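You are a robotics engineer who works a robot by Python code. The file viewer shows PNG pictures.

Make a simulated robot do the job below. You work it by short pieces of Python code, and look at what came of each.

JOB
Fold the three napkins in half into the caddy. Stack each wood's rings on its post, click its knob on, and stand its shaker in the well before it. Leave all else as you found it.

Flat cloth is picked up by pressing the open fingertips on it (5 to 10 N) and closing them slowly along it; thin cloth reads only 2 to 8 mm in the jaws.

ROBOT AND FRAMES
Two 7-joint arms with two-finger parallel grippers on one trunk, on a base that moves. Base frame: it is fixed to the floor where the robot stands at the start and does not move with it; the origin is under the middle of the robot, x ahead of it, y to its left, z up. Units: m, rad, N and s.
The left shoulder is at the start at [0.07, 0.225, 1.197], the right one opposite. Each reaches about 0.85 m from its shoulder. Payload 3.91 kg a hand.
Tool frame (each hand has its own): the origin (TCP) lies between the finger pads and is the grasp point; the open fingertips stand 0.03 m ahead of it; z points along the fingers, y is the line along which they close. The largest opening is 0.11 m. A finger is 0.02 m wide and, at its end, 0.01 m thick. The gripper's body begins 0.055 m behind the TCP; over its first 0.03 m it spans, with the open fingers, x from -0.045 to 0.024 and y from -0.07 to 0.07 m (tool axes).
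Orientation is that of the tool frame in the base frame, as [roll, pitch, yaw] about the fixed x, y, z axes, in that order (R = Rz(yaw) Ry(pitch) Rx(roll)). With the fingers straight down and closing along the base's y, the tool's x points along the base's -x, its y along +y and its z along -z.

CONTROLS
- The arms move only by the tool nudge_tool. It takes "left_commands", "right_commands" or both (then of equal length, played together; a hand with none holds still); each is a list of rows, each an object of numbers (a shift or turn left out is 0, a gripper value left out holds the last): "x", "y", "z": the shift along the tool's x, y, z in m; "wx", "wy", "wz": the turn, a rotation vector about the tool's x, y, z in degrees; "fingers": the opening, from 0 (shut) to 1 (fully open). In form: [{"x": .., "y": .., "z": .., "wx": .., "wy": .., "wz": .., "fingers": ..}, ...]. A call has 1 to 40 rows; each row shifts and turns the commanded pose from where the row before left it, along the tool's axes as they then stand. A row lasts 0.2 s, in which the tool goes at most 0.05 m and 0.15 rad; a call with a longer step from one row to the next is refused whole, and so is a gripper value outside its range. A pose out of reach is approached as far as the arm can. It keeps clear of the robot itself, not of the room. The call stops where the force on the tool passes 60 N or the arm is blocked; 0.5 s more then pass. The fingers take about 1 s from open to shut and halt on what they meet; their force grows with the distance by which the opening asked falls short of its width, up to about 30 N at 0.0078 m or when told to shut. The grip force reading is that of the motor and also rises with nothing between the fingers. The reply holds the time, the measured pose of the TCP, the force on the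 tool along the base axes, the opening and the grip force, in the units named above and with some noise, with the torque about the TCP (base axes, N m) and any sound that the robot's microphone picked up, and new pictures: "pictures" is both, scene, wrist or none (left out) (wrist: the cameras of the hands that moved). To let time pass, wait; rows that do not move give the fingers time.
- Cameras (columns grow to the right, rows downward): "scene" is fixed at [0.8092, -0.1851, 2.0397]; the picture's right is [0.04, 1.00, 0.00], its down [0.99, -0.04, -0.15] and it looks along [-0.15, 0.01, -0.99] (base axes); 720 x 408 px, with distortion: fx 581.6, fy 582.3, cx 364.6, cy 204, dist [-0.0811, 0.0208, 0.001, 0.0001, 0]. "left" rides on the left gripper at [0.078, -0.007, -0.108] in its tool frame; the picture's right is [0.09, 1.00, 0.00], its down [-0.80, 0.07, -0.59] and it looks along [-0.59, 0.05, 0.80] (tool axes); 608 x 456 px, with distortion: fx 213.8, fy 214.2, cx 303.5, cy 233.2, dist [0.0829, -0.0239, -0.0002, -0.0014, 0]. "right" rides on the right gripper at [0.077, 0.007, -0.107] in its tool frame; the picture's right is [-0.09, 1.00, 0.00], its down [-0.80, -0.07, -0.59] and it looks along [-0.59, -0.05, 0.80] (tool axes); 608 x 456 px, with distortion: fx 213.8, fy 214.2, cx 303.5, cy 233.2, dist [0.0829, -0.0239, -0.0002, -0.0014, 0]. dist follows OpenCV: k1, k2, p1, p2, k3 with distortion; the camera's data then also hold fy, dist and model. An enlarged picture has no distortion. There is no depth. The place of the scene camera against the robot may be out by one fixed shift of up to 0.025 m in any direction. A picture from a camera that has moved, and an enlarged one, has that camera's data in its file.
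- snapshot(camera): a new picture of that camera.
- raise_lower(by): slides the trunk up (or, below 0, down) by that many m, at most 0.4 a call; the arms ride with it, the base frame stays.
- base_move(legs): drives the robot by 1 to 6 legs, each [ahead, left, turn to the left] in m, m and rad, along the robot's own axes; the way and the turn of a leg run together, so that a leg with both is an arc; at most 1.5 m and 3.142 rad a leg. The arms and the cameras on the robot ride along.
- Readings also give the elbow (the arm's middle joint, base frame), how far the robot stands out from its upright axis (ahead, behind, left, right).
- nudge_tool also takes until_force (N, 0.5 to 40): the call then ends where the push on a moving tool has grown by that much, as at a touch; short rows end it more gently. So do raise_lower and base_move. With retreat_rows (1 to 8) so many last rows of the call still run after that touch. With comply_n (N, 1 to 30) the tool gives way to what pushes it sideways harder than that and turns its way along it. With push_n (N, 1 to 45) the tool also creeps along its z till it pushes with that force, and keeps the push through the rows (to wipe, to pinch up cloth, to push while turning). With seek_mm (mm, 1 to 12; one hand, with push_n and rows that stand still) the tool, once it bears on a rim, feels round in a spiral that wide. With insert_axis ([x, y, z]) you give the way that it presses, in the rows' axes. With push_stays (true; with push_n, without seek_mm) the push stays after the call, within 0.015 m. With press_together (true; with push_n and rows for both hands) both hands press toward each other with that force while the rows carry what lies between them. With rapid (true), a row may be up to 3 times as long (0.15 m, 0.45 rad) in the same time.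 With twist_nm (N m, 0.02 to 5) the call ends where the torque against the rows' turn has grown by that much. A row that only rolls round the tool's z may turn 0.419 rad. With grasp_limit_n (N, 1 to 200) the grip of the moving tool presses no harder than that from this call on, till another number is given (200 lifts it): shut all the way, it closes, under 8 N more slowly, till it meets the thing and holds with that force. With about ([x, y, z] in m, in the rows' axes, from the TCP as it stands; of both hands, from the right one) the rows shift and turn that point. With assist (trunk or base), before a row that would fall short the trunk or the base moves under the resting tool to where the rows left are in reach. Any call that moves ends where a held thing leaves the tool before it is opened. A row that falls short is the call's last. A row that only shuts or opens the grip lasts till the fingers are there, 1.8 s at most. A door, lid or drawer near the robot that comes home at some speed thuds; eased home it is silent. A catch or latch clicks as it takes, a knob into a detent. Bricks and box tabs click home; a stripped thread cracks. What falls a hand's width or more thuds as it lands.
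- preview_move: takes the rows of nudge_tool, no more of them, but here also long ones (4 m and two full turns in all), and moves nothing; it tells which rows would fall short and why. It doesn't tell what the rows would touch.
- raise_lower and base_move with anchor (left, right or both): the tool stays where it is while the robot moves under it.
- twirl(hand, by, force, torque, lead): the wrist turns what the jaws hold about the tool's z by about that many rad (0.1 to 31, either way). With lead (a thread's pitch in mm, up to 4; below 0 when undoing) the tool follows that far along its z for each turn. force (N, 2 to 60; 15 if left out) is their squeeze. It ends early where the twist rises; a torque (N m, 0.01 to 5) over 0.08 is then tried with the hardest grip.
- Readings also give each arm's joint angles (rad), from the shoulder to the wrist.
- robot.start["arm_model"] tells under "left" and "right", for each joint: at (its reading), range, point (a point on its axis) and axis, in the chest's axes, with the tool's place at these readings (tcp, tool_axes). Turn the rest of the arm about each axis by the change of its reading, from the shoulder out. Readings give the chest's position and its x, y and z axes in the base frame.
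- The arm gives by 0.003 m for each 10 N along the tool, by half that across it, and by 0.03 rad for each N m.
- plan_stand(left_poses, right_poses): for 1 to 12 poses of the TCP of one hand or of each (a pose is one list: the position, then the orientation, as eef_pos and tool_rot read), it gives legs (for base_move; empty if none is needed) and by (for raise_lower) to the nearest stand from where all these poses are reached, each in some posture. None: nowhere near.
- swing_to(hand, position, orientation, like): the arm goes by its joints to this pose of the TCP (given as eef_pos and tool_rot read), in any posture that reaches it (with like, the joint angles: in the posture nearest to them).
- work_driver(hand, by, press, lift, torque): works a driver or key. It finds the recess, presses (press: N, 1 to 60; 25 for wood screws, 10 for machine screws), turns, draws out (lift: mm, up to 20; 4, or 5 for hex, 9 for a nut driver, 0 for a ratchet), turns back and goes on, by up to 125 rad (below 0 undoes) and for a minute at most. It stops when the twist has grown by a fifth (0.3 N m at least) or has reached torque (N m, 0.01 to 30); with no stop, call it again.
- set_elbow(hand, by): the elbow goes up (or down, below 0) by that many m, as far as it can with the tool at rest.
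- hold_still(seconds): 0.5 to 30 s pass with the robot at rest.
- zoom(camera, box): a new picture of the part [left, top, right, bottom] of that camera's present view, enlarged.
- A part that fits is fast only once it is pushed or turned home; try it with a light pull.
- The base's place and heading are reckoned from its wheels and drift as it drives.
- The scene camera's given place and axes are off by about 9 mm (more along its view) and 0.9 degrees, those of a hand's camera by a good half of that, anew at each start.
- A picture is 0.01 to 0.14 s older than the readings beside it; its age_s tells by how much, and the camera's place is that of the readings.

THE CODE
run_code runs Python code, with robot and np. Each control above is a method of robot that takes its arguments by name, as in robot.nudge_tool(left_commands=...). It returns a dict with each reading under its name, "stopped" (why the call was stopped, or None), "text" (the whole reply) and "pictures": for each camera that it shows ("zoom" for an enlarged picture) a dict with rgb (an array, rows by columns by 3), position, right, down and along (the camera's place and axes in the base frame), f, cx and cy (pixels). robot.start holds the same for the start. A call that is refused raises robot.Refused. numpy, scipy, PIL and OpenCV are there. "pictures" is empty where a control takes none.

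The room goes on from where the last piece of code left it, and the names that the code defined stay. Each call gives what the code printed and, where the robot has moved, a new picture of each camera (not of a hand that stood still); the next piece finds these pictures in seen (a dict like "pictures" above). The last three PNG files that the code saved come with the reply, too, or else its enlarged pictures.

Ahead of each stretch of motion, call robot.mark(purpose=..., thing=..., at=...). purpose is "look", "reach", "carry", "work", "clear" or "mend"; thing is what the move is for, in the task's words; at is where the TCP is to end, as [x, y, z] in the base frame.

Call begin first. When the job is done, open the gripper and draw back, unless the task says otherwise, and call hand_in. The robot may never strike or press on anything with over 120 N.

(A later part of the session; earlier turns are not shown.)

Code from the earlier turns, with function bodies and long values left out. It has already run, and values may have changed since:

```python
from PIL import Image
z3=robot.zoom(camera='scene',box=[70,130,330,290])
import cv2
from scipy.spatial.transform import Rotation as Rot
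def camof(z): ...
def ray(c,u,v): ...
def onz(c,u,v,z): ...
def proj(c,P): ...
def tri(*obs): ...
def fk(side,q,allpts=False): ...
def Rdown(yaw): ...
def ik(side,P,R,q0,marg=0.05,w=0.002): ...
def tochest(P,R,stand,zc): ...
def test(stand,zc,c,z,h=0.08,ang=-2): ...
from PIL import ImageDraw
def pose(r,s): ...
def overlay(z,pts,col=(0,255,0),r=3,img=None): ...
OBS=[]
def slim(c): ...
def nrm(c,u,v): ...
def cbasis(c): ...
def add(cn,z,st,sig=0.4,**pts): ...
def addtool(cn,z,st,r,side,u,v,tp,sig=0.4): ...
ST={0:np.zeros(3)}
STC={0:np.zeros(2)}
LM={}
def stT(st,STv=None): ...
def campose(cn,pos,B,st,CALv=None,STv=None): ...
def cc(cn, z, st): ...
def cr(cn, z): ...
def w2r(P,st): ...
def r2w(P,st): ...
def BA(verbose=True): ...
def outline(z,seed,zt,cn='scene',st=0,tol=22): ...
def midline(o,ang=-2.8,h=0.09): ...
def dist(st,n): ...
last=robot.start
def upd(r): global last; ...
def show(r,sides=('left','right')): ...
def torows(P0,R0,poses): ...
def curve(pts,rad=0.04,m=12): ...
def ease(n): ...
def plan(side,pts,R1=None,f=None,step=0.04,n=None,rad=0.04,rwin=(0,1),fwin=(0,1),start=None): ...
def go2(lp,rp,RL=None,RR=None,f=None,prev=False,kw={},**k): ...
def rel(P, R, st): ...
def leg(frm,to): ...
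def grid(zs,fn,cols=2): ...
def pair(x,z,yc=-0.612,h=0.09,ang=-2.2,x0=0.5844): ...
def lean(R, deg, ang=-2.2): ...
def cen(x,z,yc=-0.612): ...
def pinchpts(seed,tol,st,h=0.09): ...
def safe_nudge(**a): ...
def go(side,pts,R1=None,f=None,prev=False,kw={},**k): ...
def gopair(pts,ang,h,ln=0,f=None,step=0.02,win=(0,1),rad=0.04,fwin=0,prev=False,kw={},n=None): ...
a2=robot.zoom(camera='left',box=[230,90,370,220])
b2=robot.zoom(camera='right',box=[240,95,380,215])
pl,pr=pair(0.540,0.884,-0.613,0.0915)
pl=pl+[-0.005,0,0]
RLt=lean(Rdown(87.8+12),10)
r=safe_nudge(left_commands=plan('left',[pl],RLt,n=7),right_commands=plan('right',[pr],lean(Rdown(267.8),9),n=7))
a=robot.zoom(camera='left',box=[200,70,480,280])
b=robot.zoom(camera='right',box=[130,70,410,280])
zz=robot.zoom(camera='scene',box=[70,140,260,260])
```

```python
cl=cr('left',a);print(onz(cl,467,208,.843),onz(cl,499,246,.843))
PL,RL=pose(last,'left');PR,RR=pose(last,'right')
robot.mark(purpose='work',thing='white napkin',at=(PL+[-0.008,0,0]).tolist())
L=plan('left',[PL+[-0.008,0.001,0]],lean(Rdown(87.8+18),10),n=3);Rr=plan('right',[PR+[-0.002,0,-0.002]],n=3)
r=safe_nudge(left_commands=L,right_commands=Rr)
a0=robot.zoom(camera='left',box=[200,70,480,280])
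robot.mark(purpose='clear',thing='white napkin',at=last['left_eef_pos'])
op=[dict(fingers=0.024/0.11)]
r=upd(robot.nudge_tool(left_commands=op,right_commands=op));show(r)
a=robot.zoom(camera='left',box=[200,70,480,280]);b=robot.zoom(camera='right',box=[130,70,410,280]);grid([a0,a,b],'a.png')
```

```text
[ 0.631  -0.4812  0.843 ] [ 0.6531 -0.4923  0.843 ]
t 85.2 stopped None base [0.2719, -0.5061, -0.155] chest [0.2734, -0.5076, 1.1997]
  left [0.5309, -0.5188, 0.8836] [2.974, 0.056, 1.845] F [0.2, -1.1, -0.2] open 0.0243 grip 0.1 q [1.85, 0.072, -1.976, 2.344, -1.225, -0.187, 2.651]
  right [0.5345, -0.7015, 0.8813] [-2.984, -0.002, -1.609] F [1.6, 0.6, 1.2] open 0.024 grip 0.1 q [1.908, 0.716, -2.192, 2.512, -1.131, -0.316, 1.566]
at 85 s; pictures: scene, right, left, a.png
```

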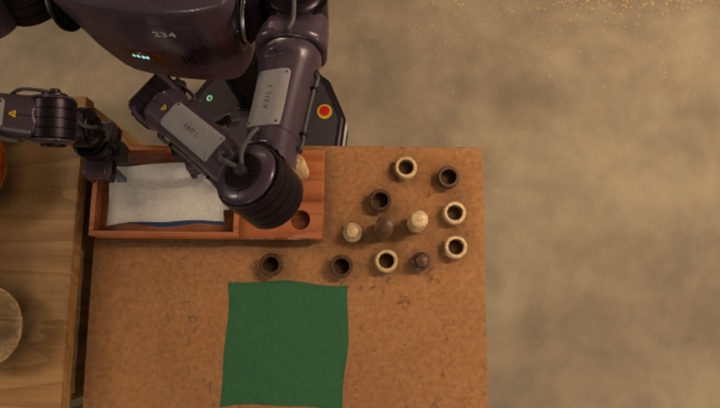

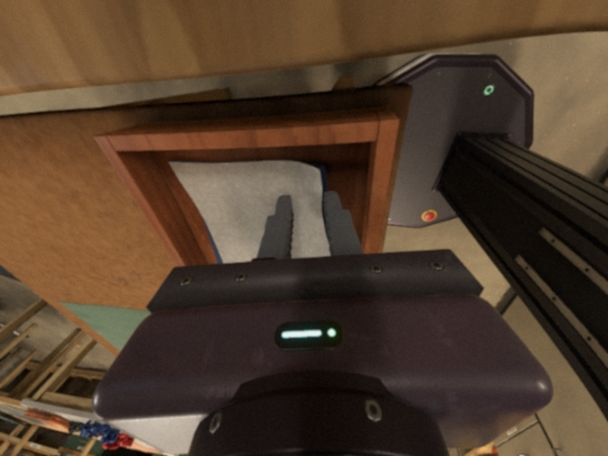

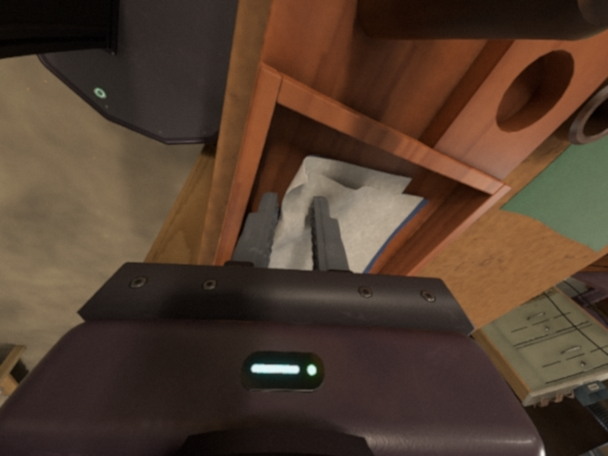

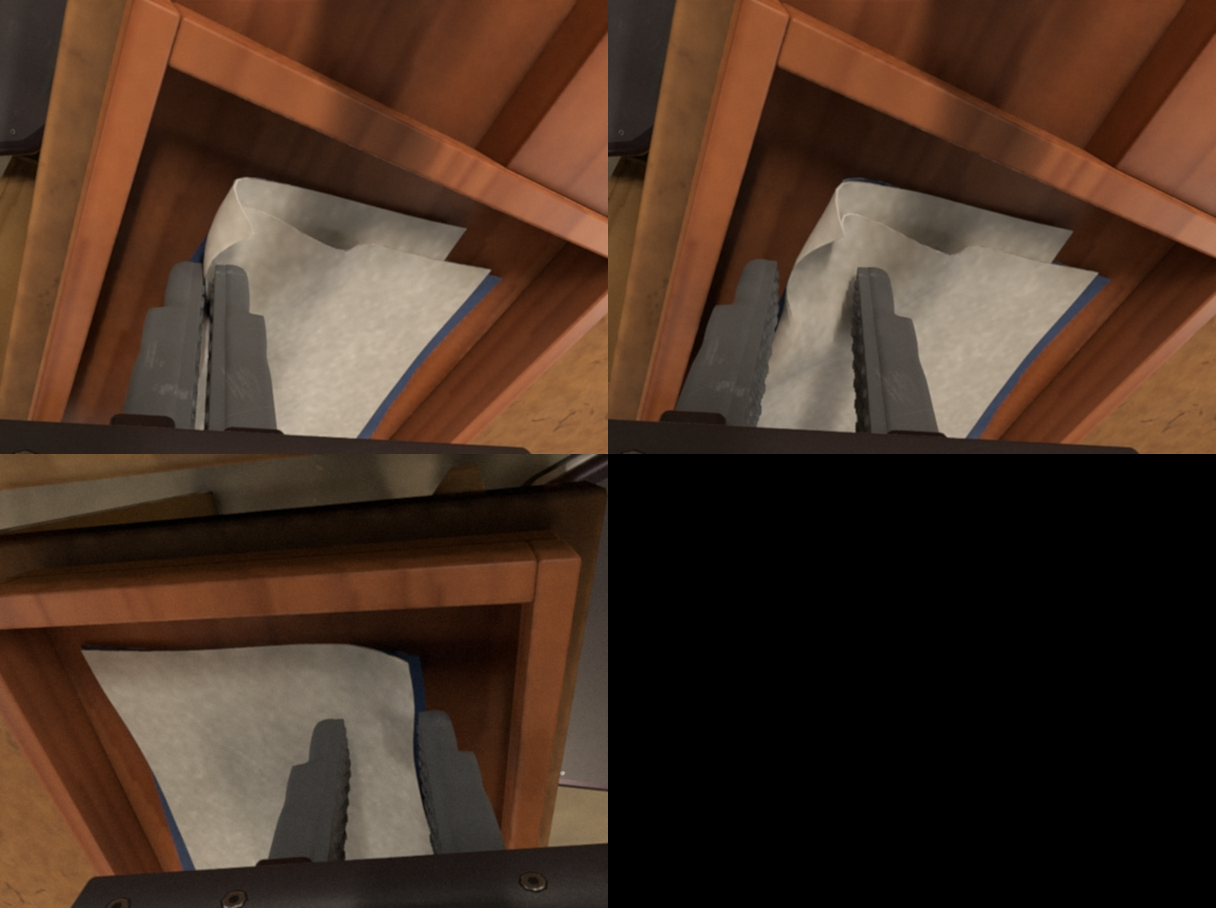

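```python
robot.mark(purpose='clear',thing='white napkin',at=cen(0.60,0.95).tolist())
r=gopair([cen(0.546,0.899),cen(0.60,0.945)],-2.2,0.0915,0,step=0.018,rad=0.012,win=(0.1,1))
a=robot.zoom(camera='left',box=[170,90,400,270]);b=robot.zoom(camera='right',box=[200,90,430,270]);grid([a,b],'a.png')
zz=robot.zoom(camera='scene',box=[70,140,260,260]);Image.fromarray(camof(zz)['rgb']).save('b.png')
```

```text
t 87.1 stopped None base [0.2719, -0.5061, -0.155] chest [0.274, -0.5072, 1.1992]
  left [0.6031, -0.5201, 0.9458] [-3.14, 0.007, 1.534] F [-2.4, -2.4, -2.1] open 0.0243 grip 0.0 q [1.995, 0.349, -1.92, 2.194, -1.175, 0.208, 1.936]
  right [0.5964, -0.7043, 0.9458] [-3.14, 0.009, -1.609] F [0.3, 0.1, -1.0] open 0.024 grip 0.1 q [2.051, 0.735, -2.042, 2.293, -1.229, 0.169, 1.389]
at 87 s; pictures: scene, right, left, a.png, b.png
```

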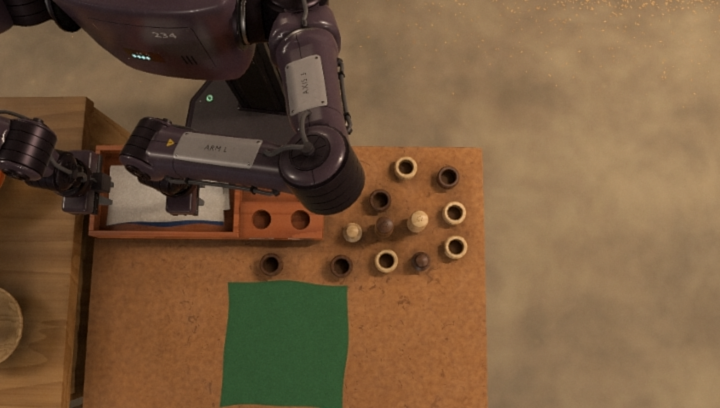

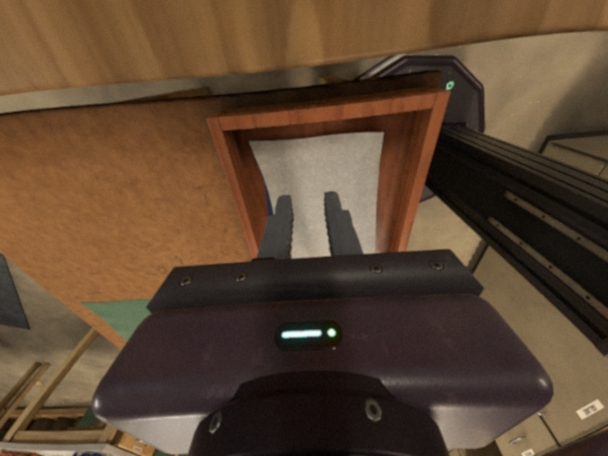

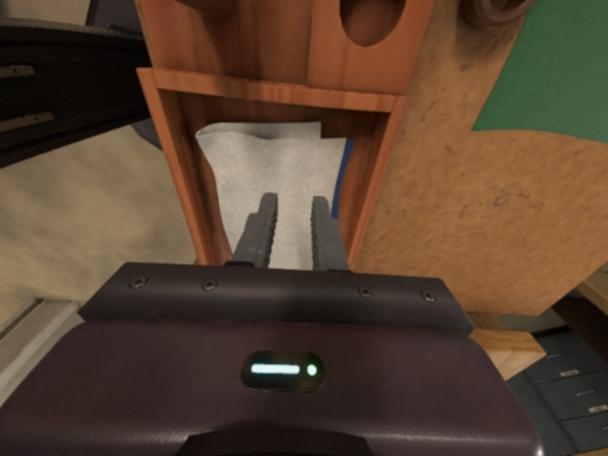

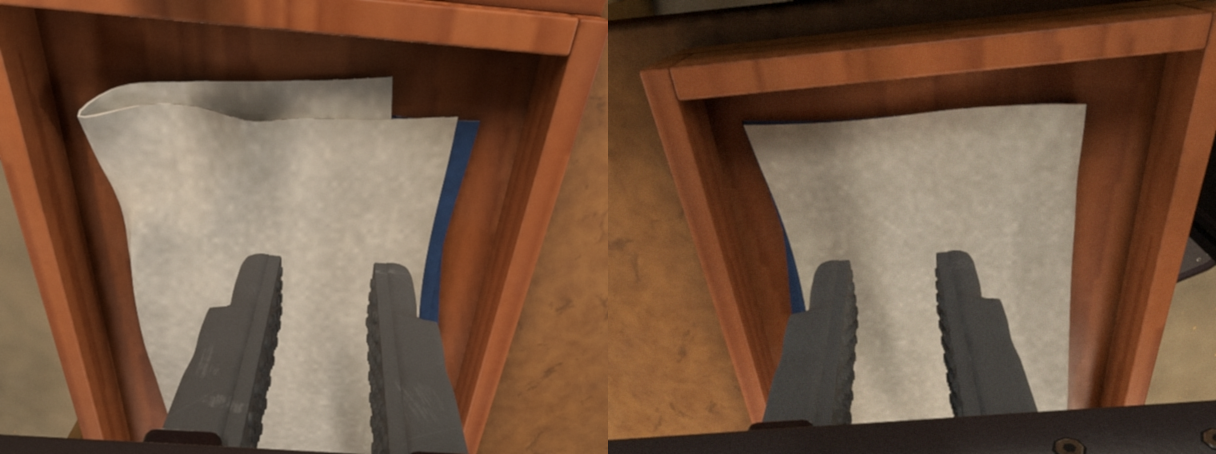

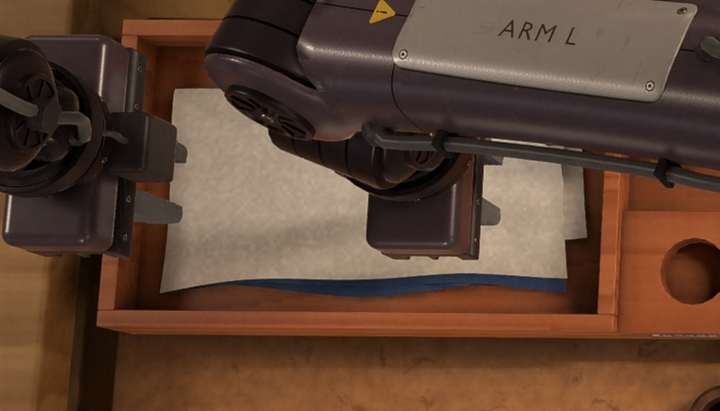

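```python
cl=cr('left',a);p1,p2=onz(cl,392,77,.842),onz(cl,458,117,.845);print(p1,p2,np.linalg.norm((p1-p2)[:2]))
cg,ag=pinchpts([.908,-.367,.82],36,2);print(cg,ag)
standG=np.array([0.281,-0.510,0.12]);b0=np.array(last['robot x, y, heading']);dth=standG[2]-b0[2]
tgt=np.array([cg[0]-0.02,cg[1],0.93])
pre=np.r_[b0[:2]+Rot.from_euler('z',-dth).as_matrix()[:2,:2]@(tgt[:2]-standG[:2]),0.93];print(pre)
robot.mark(purpose='reach',thing='green napkin',at=tgt.tolist())
r=gopair([[0.72,-0.59,0.955],pre],ag-np.degrees(dth),0.09,0,f=0.05,step=0.035,rad=0.08,win=(0.2,1))
r=upd(robot.base_move(legs=[leg(b0,standG)]));show(r)
a=robot.zoom(camera='left',box=[110,70,500,280]);b=robot.zoom(camera='right',box=[110,70,500,280]);grid([a,b],'a.png')
zz=robot.zoom(camera='scene',box=[70,140,260,260]);Image.fromarray(camof(zz)['rgb']).save('b.png')
```

```text
[ 0.6227 -0.4792  0.842 ] [ 0.6469 -0.4904  0.845 ] 0.026626927973239456
[ 0.9006 -0.3694  0.82  ] -3.799126321076773
[ 0.8872 -0.5336  0.93  ]
t 90.5 stopped None base [0.2718, -0.5061, -0.155] chest [0.2762, -0.5065, 1.199]
  left [0.9181, -0.449, 0.9298] [3.142, -0.002, 1.229] F [-1.8, -1.3, -1.3] open 0.0503 grip 0.1 q [1.848, 0.188, -2.258, 0.981, -1.169, 0.565, 0.628]
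  right [0.8578, -0.6197, 0.9301] [3.142, -0.003, -1.915] F [1.2, 0.9, -0.5] open 0.05 grip 0.0 q [1.806, -0.044, -2.126, 0.937, -1.241, 0.515, 1.192]
t 92.3 stopped None base [0.2779, -0.5124, 0.12] chest [0.2849, -0.5081, 1.199]
  left [0.8874, -0.2795, 0.9295] [3.142, -0.002, 1.503] F [-0.7, -1.2, -0.3] open 0.0503 grip 0.1 q [1.848, 0.188, -2.26, 0.981, -1.169, 0.565, 0.628]
  right [0.8754, -0.4607, 0.9296] [3.142, -0.004, -1.641] F [1.2, 1.4, -0.1] open 0.05 grip 0.1 q [1.806, -0.042, -2.124, 0.941, -1.241, 0.513, 1.192]
at 92 s; pictures: scene, right, left, a.png, b.png
```

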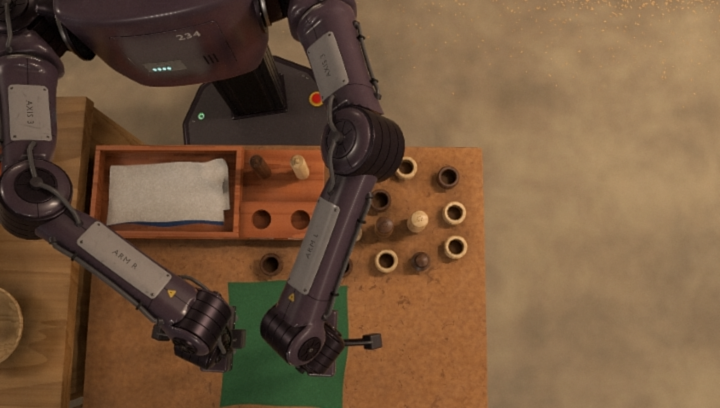

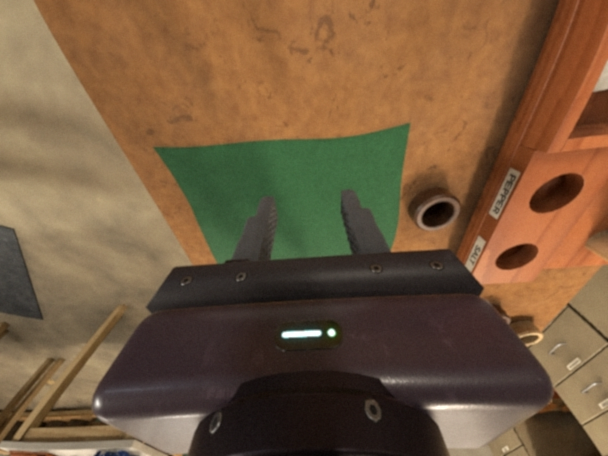

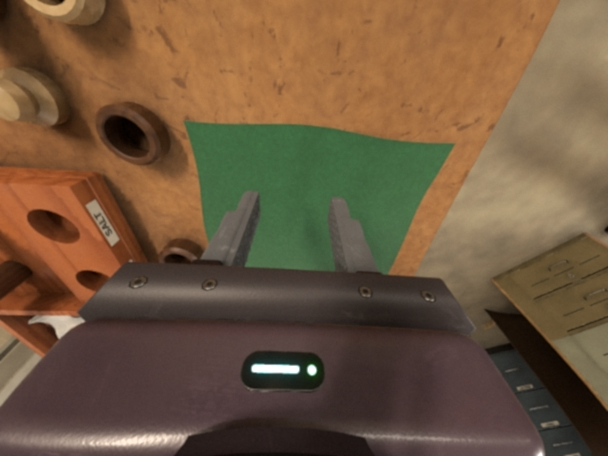

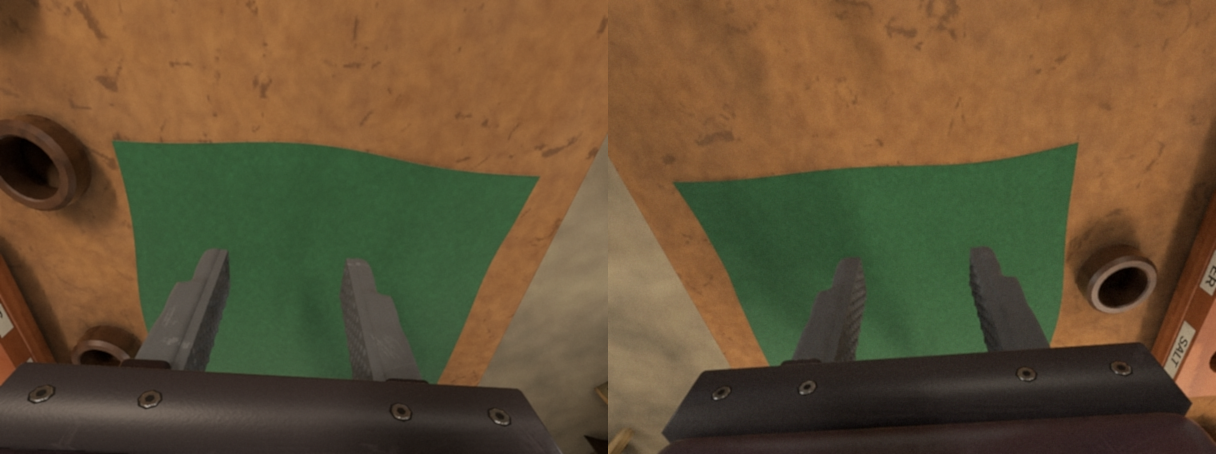

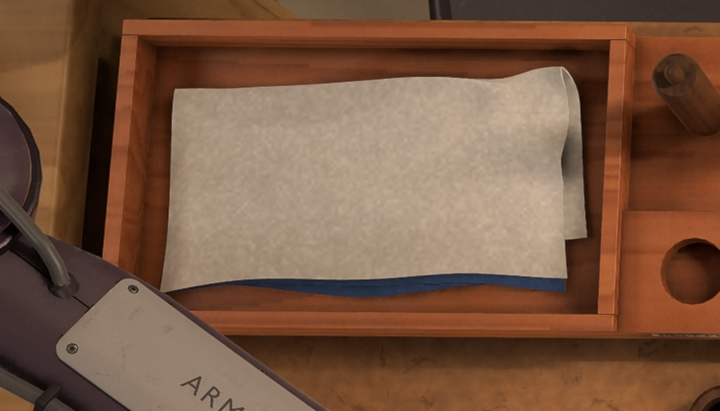

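```python
ST[3]=ST[2].copy();STC[3]=np.array(last['robot x, y, heading'][:2])
add('left',a,3,g2=(113,140),g3=(539,177));add('right',b,3,g4=(66,183),g1=(470,143))
add('right',b,3,0.8,D4=(515,286));add('left',a,3,0.8,D3=(29,168))
OBS[:]=[o for o in OBS if not(o[0]=='left' and o[5]=='cIFL')]
BA(False);print(ST)
cg,ag=pinchpts([.908,-.367,.82],36,3);print(cg,ag)
cl=cr('left',a);cq=cr('right',b)
mL=(onz(cl,113,140,.82)+onz(cl,539,177,.82))/2;mR=(onz(cq,66,183,.82)+onz(cq,470,143,.82))/2
print(mL,mR,w2r((LM['g2']+LM['g3'])/2,3),w2r((LM['g1']+LM['g4'])/2,3))
robot.mark(purpose='reach',thing='green napkin',at=[cg[0],cg[1],0.851])
r=gopair([[cg[0],cg[1],0.885],[cg[0],cg[1],0.855]],ag,0.09,0,step=0.02,rad=0.02)
robot.mark(purpose='work',thing='green napkin',at=[cg[0],cg[1],0.851])
rows=[dict(x=0.0)]*5+[dict(fingers=float(v/0.11)) for v in (0.044,0.038,0.032,0.026,0.02,0.01,0.0)]
r=upd(robot.nudge_tool(left_commands=rows,right_commands=rows,push_n=7));show(r)
a=robot.zoom(camera='left',box=[110,70,500,280]);b=robot.zoom(camera='right',box=[110,70,500,280]);grid([a,b],'a.png')
```

```text
rms 0.7102107075130305 fw 0.009325062297526233
  big ('tool', 12) [-2.4 -2.7]
{0: array([0., 0., 0.]), 1: array([-0.0019, -0.0005,  0.0062]), 2: array([0.0003, 0.0017, 0.0063]), 3: array([-0.0001,  0.0004,  0.0088])}
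[ 0.9021 -0.3708  0.82  ] -4.0767142408882675
[ 0.9122 -0.2496  0.82  ] [ 0.8978 -0.4962  0.82  ] [ 0.9126 -0.2491  0.8197] [ 0.8979 -0.4967  0.8197]
t 94.4 stopped None base [0.2779, -0.5124, 0.12] chest [0.2851, -0.5085, 1.1991]
  left [0.9089, -0.281, 0.8555] [3.142, -0.002, 1.503] F [-0.9, -2.1, 0.4] open 0.0503 grip 0.1 q [1.609, 0.059, -2.241, 0.635, -1.162, 0.543, 0.492]
  right [0.8959, -0.4607, 0.8553] [3.14, -0.004, -1.641] F [0.9, 2.3, -0.1] open 0.05 grip 0.1 q [1.625, -0.157, -2.243, 0.675, -1.145, 0.546, 1.124]
t 103.2 stopped None base [0.2779, -0.5124, 0.12] chest [0.2833, -0.5089, 1.1991]
  left [0.9089, -0.2814, 0.8502] [3.142, 0.0, 1.501] F [-1.6, -2.0, 6.6] open 0.0025 grip 3.8 q [1.59, 0.04, -2.255, 0.595, -1.155, 0.56, 0.482]
  right [0.8959, -0.4611, 0.8507] [-3.14, 0.004, -1.639] F [0.9, 3.0, 7.2] open 0.002 grip 11.4 q [1.609, -0.157, -2.243, 0.66, -1.134, 0.543, 1.117]
at 103 s; pictures: scene, right, left, a.png
```

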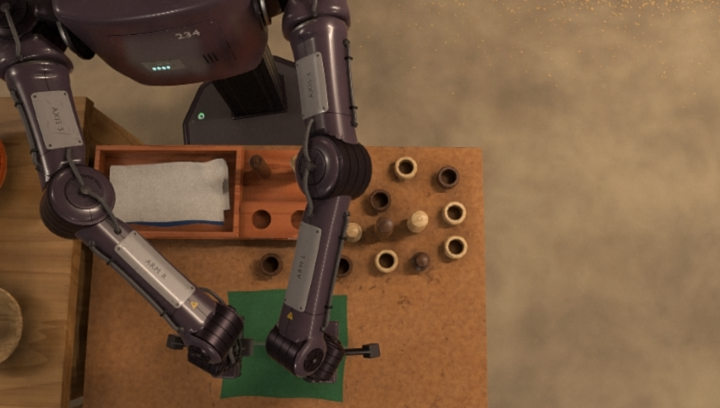

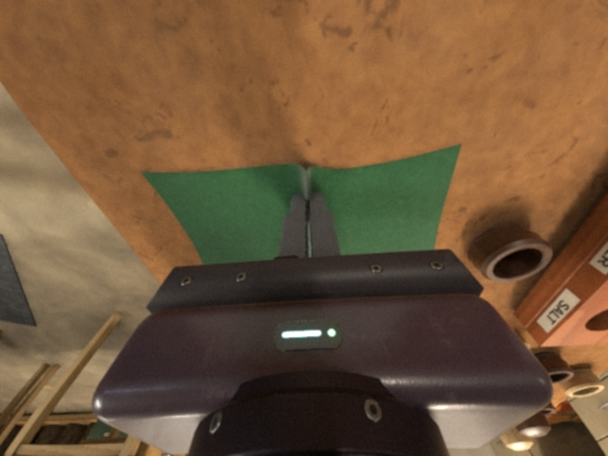

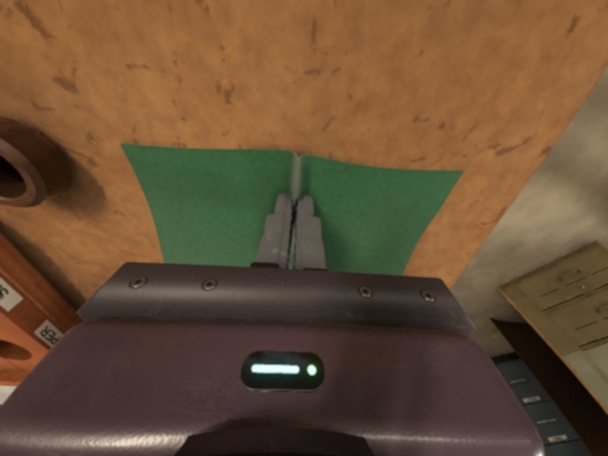

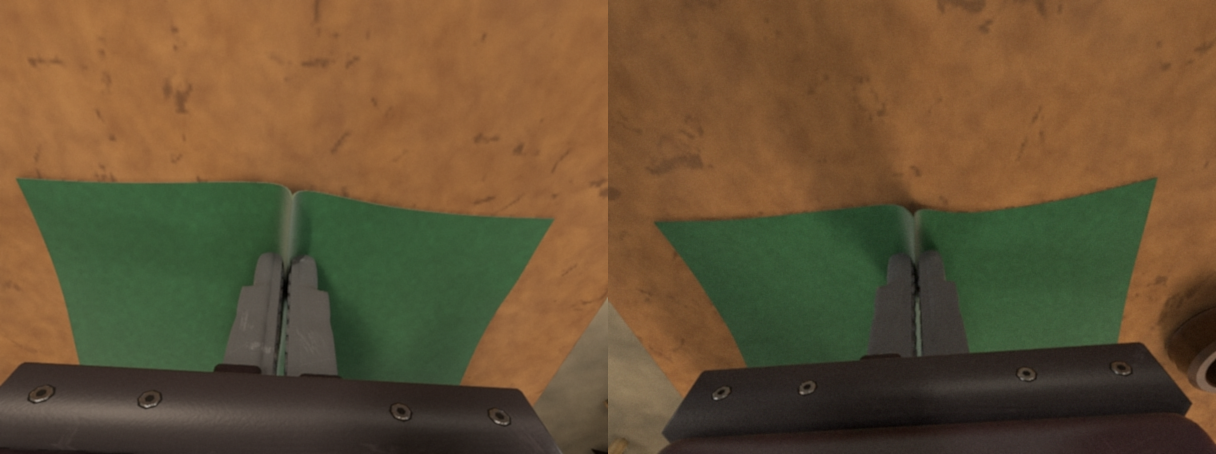

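```python
cl=cr('left',a);cq=cr('right',b)
mL2=(onz(cl,16,178,.82)+onz(cl,554,220,.82))/2;mR2=(onz(cq,46,222,.82)+onz(cq,549,177,.82))/2
print(mL2-mL,mR2-mR)
assert abs(mL2-mL)[0]<0.004 and abs(mR2-mR)[0]<0.004
robot.mark(purpose='carry',thing='green napkin',at=[0.80,-0.53,1.015])
r=gopair([[cg[0]-0.008,cg[1],0.965],[0.845,-0.38,1.015]],ag,0.0905,0,step=0.02)
a=robot.zoom(camera='left',box=[170,70,430,280]);b=robot.zoom(camera='right',box=[180,70,440,280])
r=upd(robot.base_move(legs=[leg(np.array(last['robot x, y, heading']),(0.245,-0.51,-0.15))]));show(r)
a2=robot.zoom(camera='left',box=[0,30,330,280]);b2=robot.zoom(camera='right',box=[280,30,608,290]);grid([a,b,a2,b2],'a.png')
```

```text
[0.0008 0.0005 0.    ] [ 0.002  -0.0001  0.    ]
t 106.7 stopped None base [0.2779, -0.5124, 0.12] chest [0.2847, -0.5086, 1.1999]
  left [0.8511, -0.29, 1.0118] [-3.14, 0.0, 1.499] F [-1.2, -2.1, -1.1] open 0.002 grip 29.9 q [2.028, 0.298, -2.154, 1.213, -1.314, 0.555, 0.67]
  right [0.8382, -0.4685, 1.0116] [3.14, -0.005, -1.641] F [1.7, 0.2, -0.5] open 0.002 grip 10.9 q [2.033, 0.061, -2.091, 1.225, -1.274, 0.593, 1.319]
t 108.8 stopped None base [0.2442, -0.509, -0.161] chest [0.2525, -0.5077, 1.1999]
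  left [0.8565, -0.4497, 1.0122] [-3.141, 0.0, 1.227] F [-0.7, -0.5, -1.4] open 0.002 grip 30.3 q [2.028, 0.3, -2.152, 1.218, -1.314, 0.553, 0.672]
  right [0.7962, -0.6188, 1.0123] [-3.142, -0.005, -1.913] F [1.1, 0.4, 0.2] open 0.002 grip 11.2 q [2.035, 0.063, -2.091, 1.227, -1.274, 0.592, 1.319]
at 109 s; pictures: scene, right, left, a.png
```

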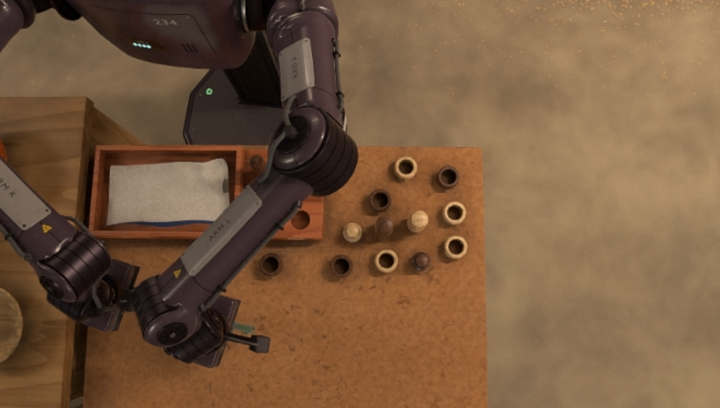

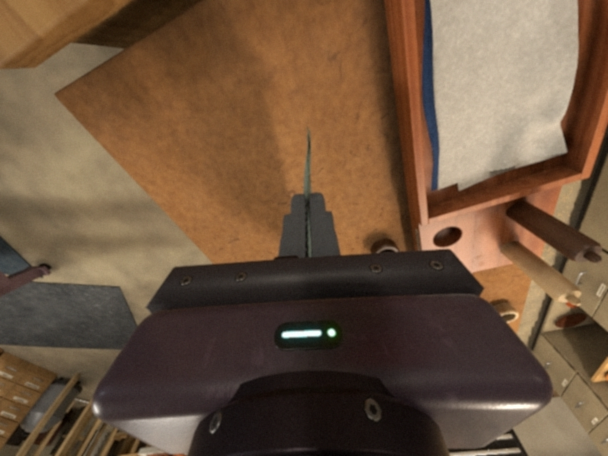

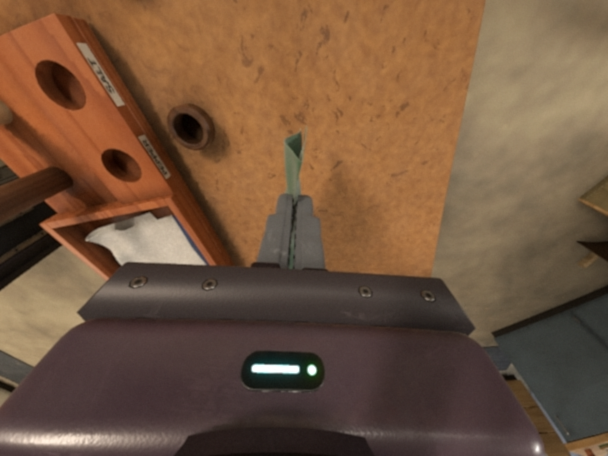

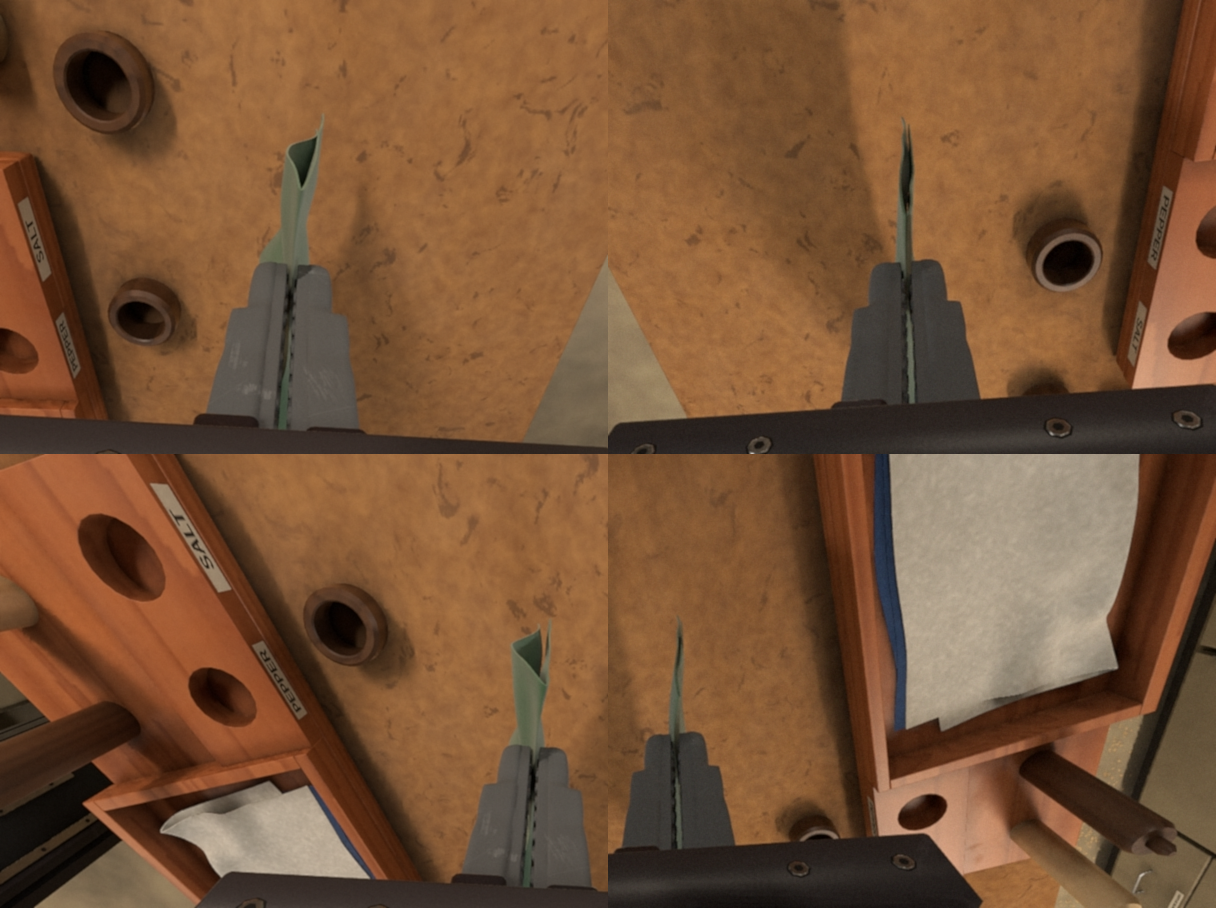

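```python
ST[4]=ST[3].copy();STC[4]=np.array(last['robot x, y, heading'][:2])
add('left',a2,4,0.6,cNL=(83,348));add('left',a2,4,0.9,wL=(121,103),wD=(222,242),D4=(339,176))
add('right',b2,4,0.7,cNL=(551,258),pD=(561,394),wD=(314,357))
BA(False);print(ST)
c3=cc('scene',z3,0);zr=LM['cNL'][2]
rim=np.array([w2r(onz(c3,u,v,zr),4) for u,v in [(106,52),(459,56),(451,262),(88,258)]]);print(rim,rim.mean(0))
off=np.r_[rim.mean(0)[:2]-[0.5844,-0.6069],0];print(off)
assert np.linalg.norm(off)<0.012
robot.mark(purpose='carry',thing='green napkin',at=(cen(0.568,0.928)+off).tolist())
r=gopair([cen(0.72,1.012)+off,cen(0.675,0.982)+off,cen(0.61,0.967)+off,cen(0.568,0.928)+off],-2.3,0.0905,10,step=0.016,win=(0,0.42),rad=0.03)
a=robot.zoom(camera='left',box=[200,70,480,280]);b=robot.zoom(camera='right',box=[130,70,410,280]);grid([a,b],'a.png')
zz=robot.zoom(camera='scene',box=[70,140,260,260]);Image.fromarray(camof(zz)['rgb']).save('b.png')
```

```text
rms 0.7329900394383978 fw 0.00932809506274713
  big ('tool', 12) [-2.4 -2.7]
{0: array([0., 0., 0.]), 1: array([-0.0019, -0.0005,  0.0062]), 2: array([0.0004, 0.0017, 0.0061]), 3: array([0.    , 0.0003, 0.0089]), 4: array([0.0004, 0.0008, 0.0108])}
[[ 0.4937 -0.748   0.8676]
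 [ 0.5066 -0.4613  0.8676]
 [ 0.6751 -0.4676  0.8676]
 [ 0.662  -0.7558  0.8676]] [ 0.5844 -0.6082  0.8676]
[-0.     -0.0013  0.    ]
t 115.0 stopped None base [0.2441, -0.509, -0.161] chest [0.2507, -0.5085, 1.2007]
  left [0.5724, -0.5214, 0.9267] [2.964, -0.005, 1.534] F [-1.4, -2.4, -0.6] open 0.002 grip 30.0 q [1.99, 0.234, -1.957, 2.271, -1.194, -0.016, 2.101]
  right [0.5655, -0.7024, 0.9275] [-2.969, 0.003, -1.609] F [0.8, 1.0, 0.8] open 0.002 grip 11.1 q [2.094, 0.709, -2.164, 2.419, -1.112, -0.084, 1.497]
at 115 s; pictures: scene, right, left, a.png, b.png
```

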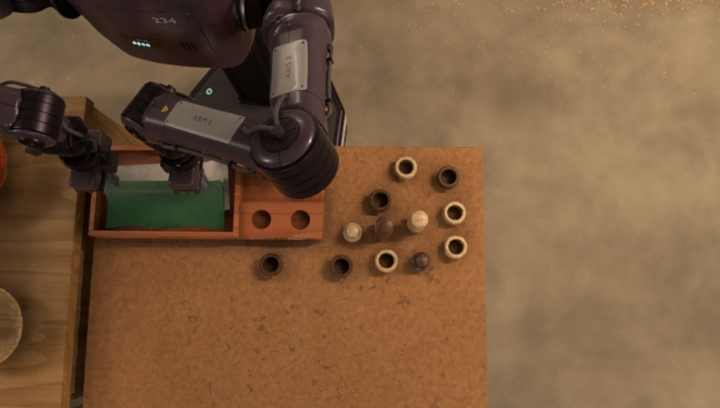

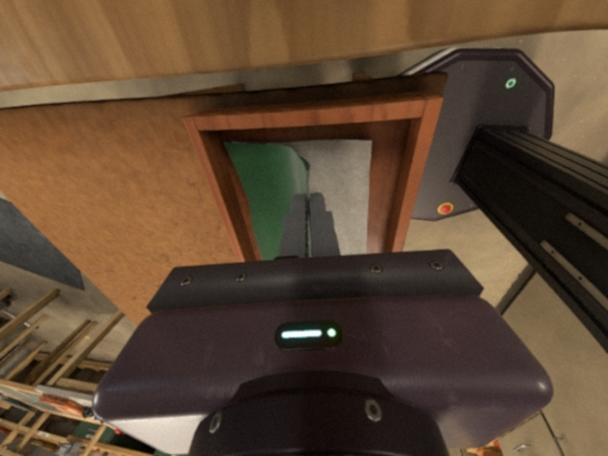

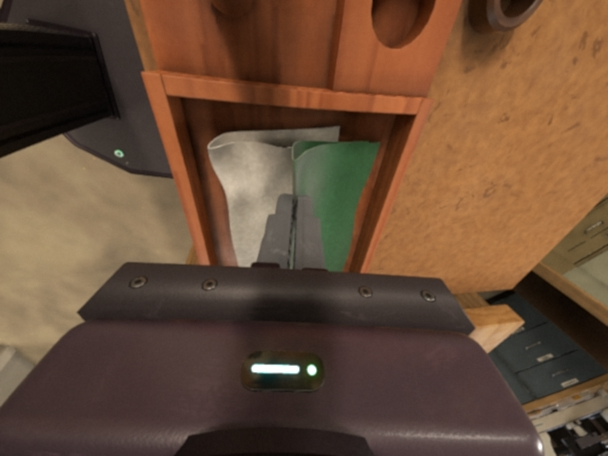

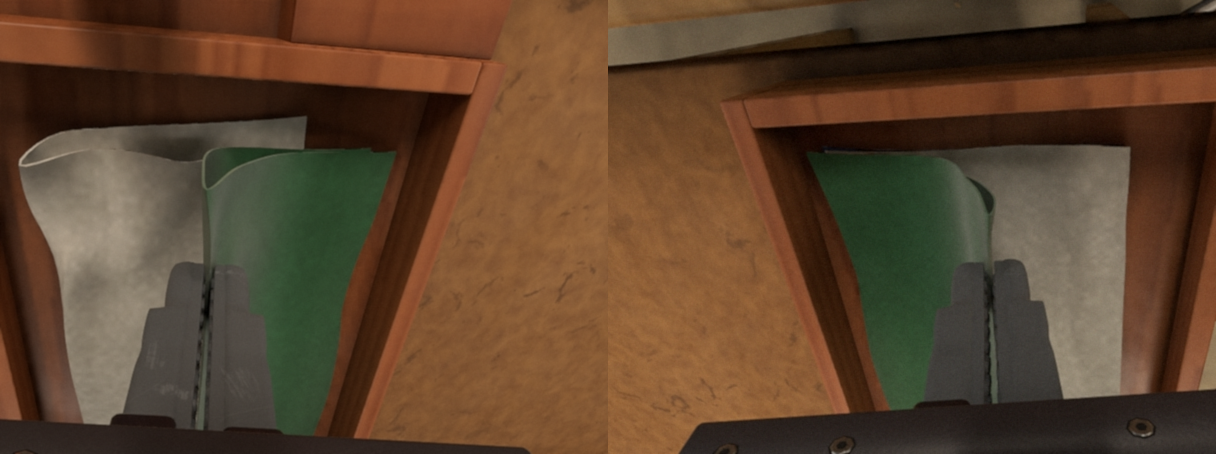

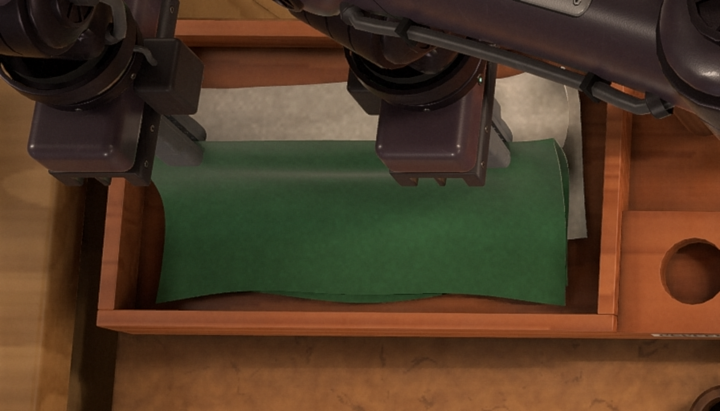

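```python
robot.mark(purpose='work',thing='green napkin',at=(cen(0.535,0.886)+off).tolist())
r=gopair([cen(0.535,0.886)+off],-2.3,0.0905,10,step=0.011)
a0=robot.zoom(camera='left',box=[200,70,480,280]);b0=robot.zoom(camera='right',box=[130,70,410,280])
robot.mark(purpose='clear',thing='green napkin',at=(cen(0.62,0.965)+off).tolist())
op=[dict(fingers=0.024/0.11)]
r=upd(robot.nudge_tool(left_commands=op,right_commands=op))
r=gopair([cen(0.541,0.908)+off,cen(0.64,0.975)+off],-2.3,0.0905,0,step=0.025,rad=0.015,win=(0.1,1))
a=robot.zoom(camera='left',box=[150,90,380,270]);b=robot.zoom(camera='right',box=[220,90,450,270]);grid([a0,b0,a,b],'a.png')
```

```text
t 116.8 stopped None base [0.2441, -0.509, -0.161] chest [0.2508, -0.5086, 1.1996]
  left [0.5386, -0.5212, 0.8863] [2.965, 0.002, 1.525] F [-0.5, 0.0, 0.3] open 0.002 grip 29.9 q [1.904, 0.133, -2.021, 2.299, -1.157, -0.152, 2.206]
  right [0.5314, -0.7019, 0.8856] [-2.965, 0.0, -1.614] F [0.4, 0.6, 1.5] open 0.002 grip 11.0 q [1.894, 0.73, -2.147, 2.468, -1.154, -0.298, 1.532]
t 119.9 stopped None base [0.2441, -0.509, -0.161] chest [0.2514, -0.5084, 1.2001]
  left [0.6437, -0.5242, 0.9745] [-3.14, 0.0, 1.531] F [-1.8, -2.0, -1.5] open 0.024 grip 0.0 q [2.065, 0.361, -1.957, 2.009, -1.192, 0.33, 1.737]
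  right [0.6362, -0.7057, 0.9754] [-3.14, -0.002, -1.614] F [0.4, 0.7, -0.7] open 0.024 grip 0.0 q [2.112, 0.627, -2.058, 2.068, -1.234, 0.3, 1.276]
at 120 s; pictures: scene, right, left, a.png
```

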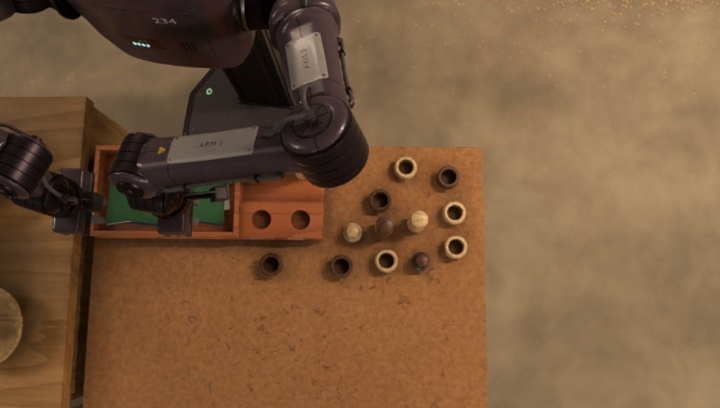

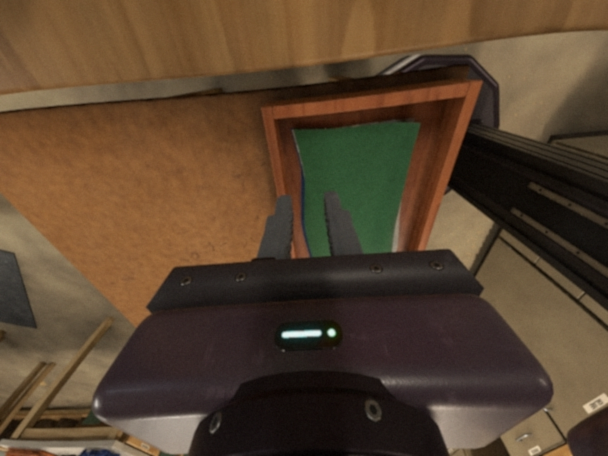

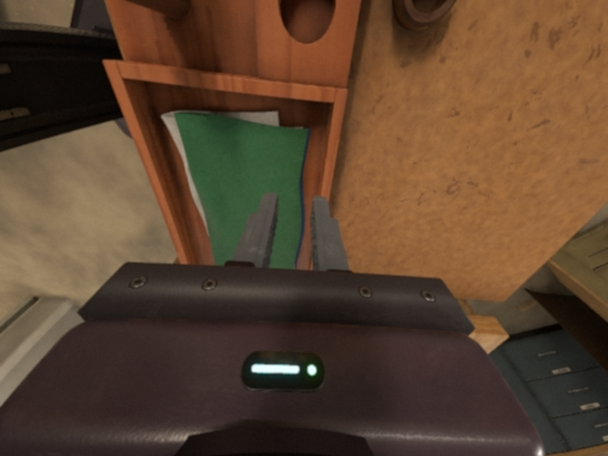

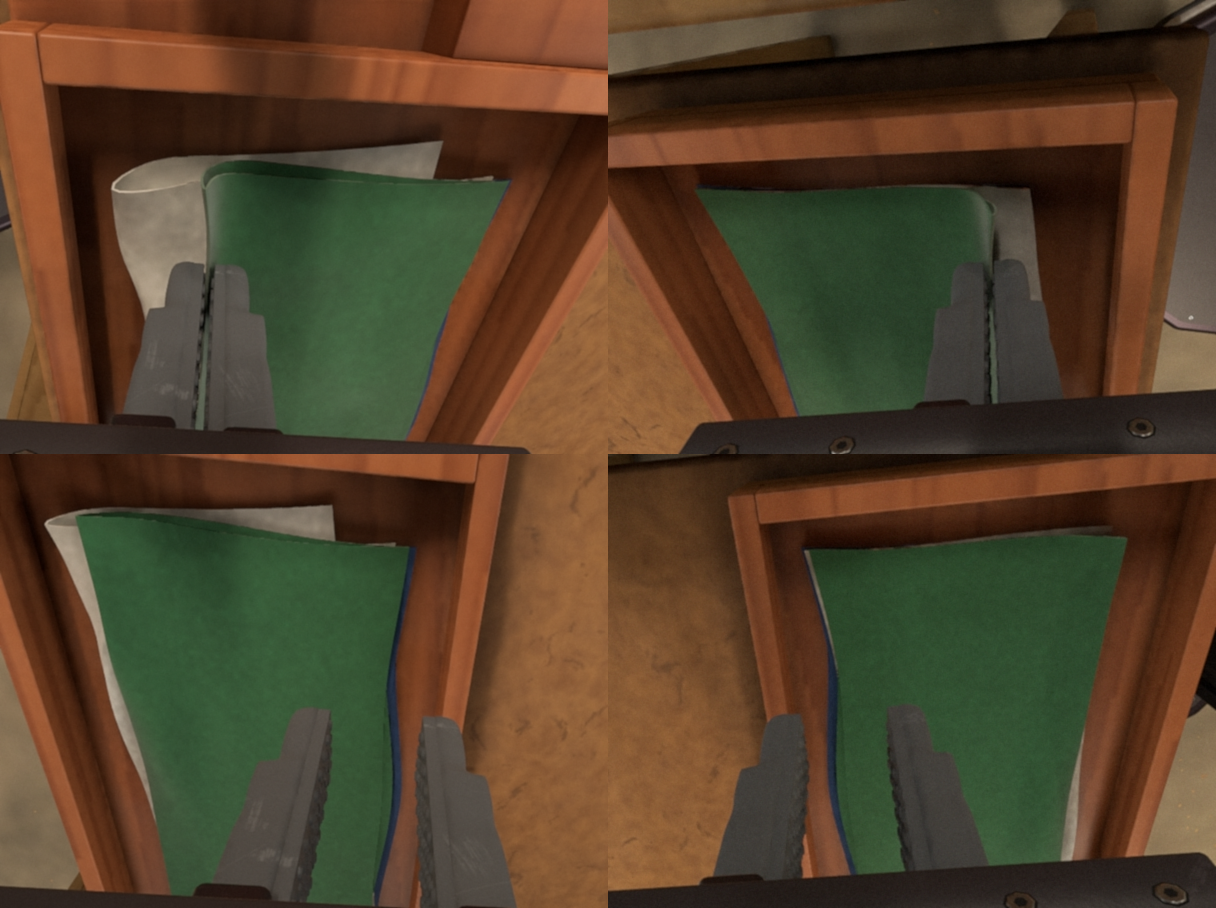

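```python
robot.mark(purpose='reach',thing='dark ring',at=[0.74,-0.39,0.93])
r=upd(robot.base_move(legs=[[-0.105,0.0,0.0]]));show(r)
r7=last
va=robot.zoom(camera='left',box=[180,0,420,180])
D4r=w2r(LM['D4'],4)
r=go('left',[[0.64,-0.47,0.995],[D4r[0],D4r[1],0.985],[D4r[0],D4r[1],0.94]],Rdown(20),0.068,step=0.035,rad=0.05,rwin=(0.15,1))
r8=last
```

```text
t 121.6 stopped None base [0.1466, -0.4925, -0.155] chest [0.15, -0.4931, 1.2001]
  left [0.5427, -0.5096, 0.9743] [3.142, 0.002, 1.529] F [-1.4, -1.2, -1.7] open 0.024 grip 0.1 q [2.063, 0.36, -1.958, 2.009, -1.192, 0.328, 1.737]
  right [0.5351, -0.6907, 0.9752] [-3.138, -0.002, -1.616] F [0.6, 0.3, 0.5] open 0.024 grip 0.1 q [2.11, 0.627, -2.056, 2.066, -1.234, 0.298, 1.276]
t 125.0 stopped None base [0.1467, -0.4925, -0.155] chest [0.1514, -0.4926, 1.1997]
  left [0.7393, -0.3976, 0.9409] [-3.14, 0.004, 0.347] F [-1.7, -0.9, 0.3] open 0.0683 grip 0.0 q [1.972, 0.428, -2.234, 1.391, -1.15, 0.443, -0.133]
at 125 s; pictures: scene, right, left, 184_zoom.png
```

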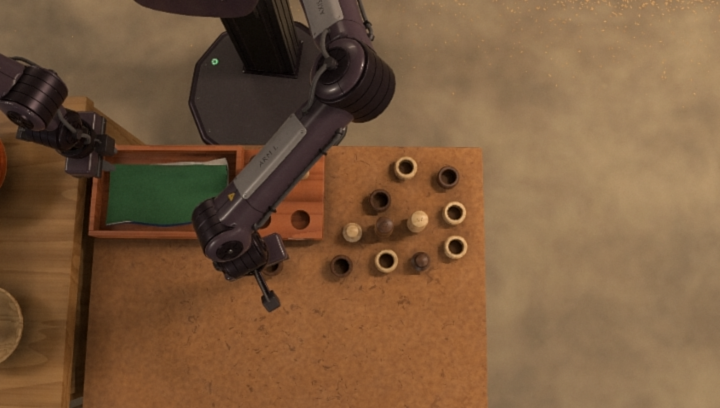

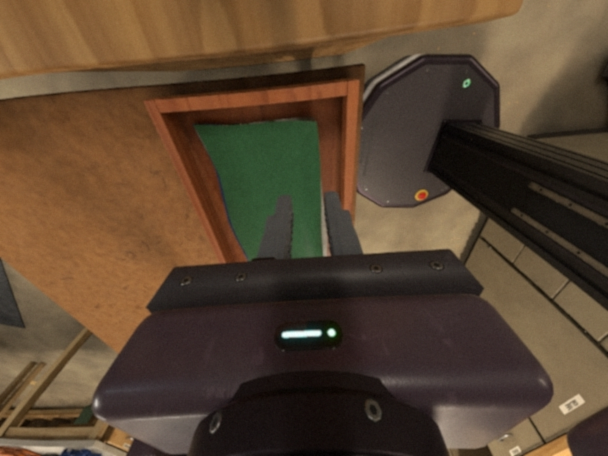

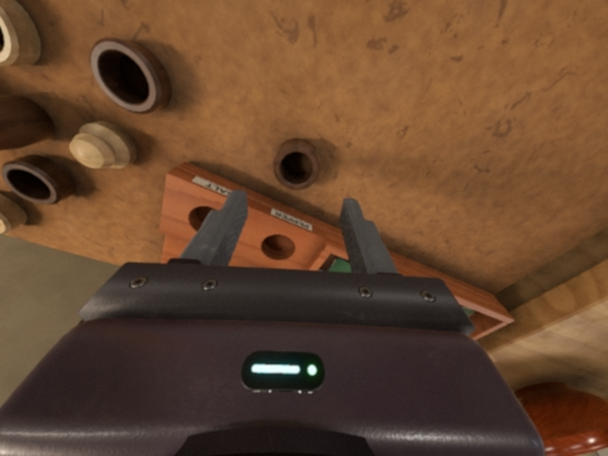

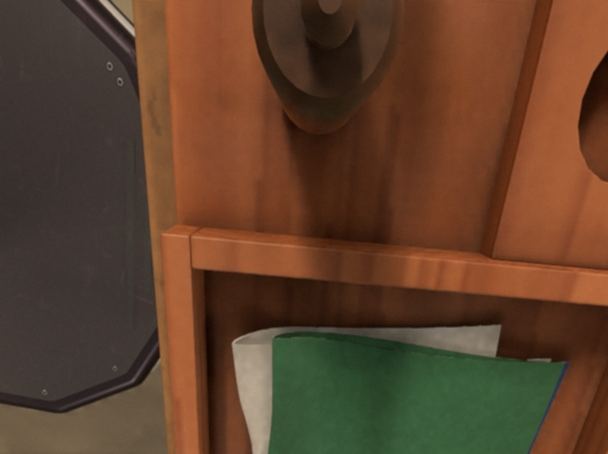

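```python
def rect(c,cen_,z,half=0.035,res=0.00015):
    n=int(2*half/res);g=(np.arange(n)-n/2+0.5)*res
    X,Y=np.meshgrid(g+cen_[0],g+cen_[1],indexing='ij')   # rows=x, cols=y (as scene cam)
    uv=proj(c,np.stack([X.ravel(),Y.ravel(),np.full(X.size,z)],1)).astype(np.float32)
    return cv2.remap(c['rgb'],uv[:,0].reshape(n,n),uv[:,1].reshape(n,n),cv2.INTER_CUBIC)
def circ(cen_,z,r,n=72):
    t=np.linspace(0,2*np.pi,n,endpoint=False);return np.stack([cen_[0]+r*np.cos(t),cen_[1]+r*np.sin(t),np.full(n,z)],1)
def drawc(c,circs,img=None,col=(0,255,0),n=48):
    im=img if img is not None else Image.fromarray(c['rgb']).convert('RGB');d=ImageDraw.Draw(im)
    for cen_,z,r in circs:
        for u,v in proj(c,circ(cen_,z,r,n)): d.point((u,v),fill=col)
    return im
def zoomat(cam,P,w=0.04,r=None,minw=50):
    s=robot.snapshot(camera=cam)['pictures'][cam]
    c=cr(cam,s) if cam!='scene' else cc('scene',s,0)
    u,v=proj(c,P)[0];d=(np.array(P)-c['position'])@c['along'];h=max(minw*0.75,w*c['f']/d)
    H,W=s['rgb'].shape[:2]
    z=robot.zoom(camera=cam,box=[int(max(0,u-h*4/3)),int(max(0,v-h)),int(min(W,u+h*4/3)),int(min(H,v+h))])
    return z,(cr(cam,z) if cam!='scene' else cc('scene',z,0))
zD4,c=zoomat('left',D4r)
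vb=robot.zoom(camera='left',box=[150,150,350,280])
vc=robot.zoom(camera='left',box=[0,20,200,220])
grid([drawc(c,[(D4r,0.841,0.0155),(D4r,0.841,0.0215)]),vb,vc],'a.png')
```

```text
at 125 s; pictures: a.png
```

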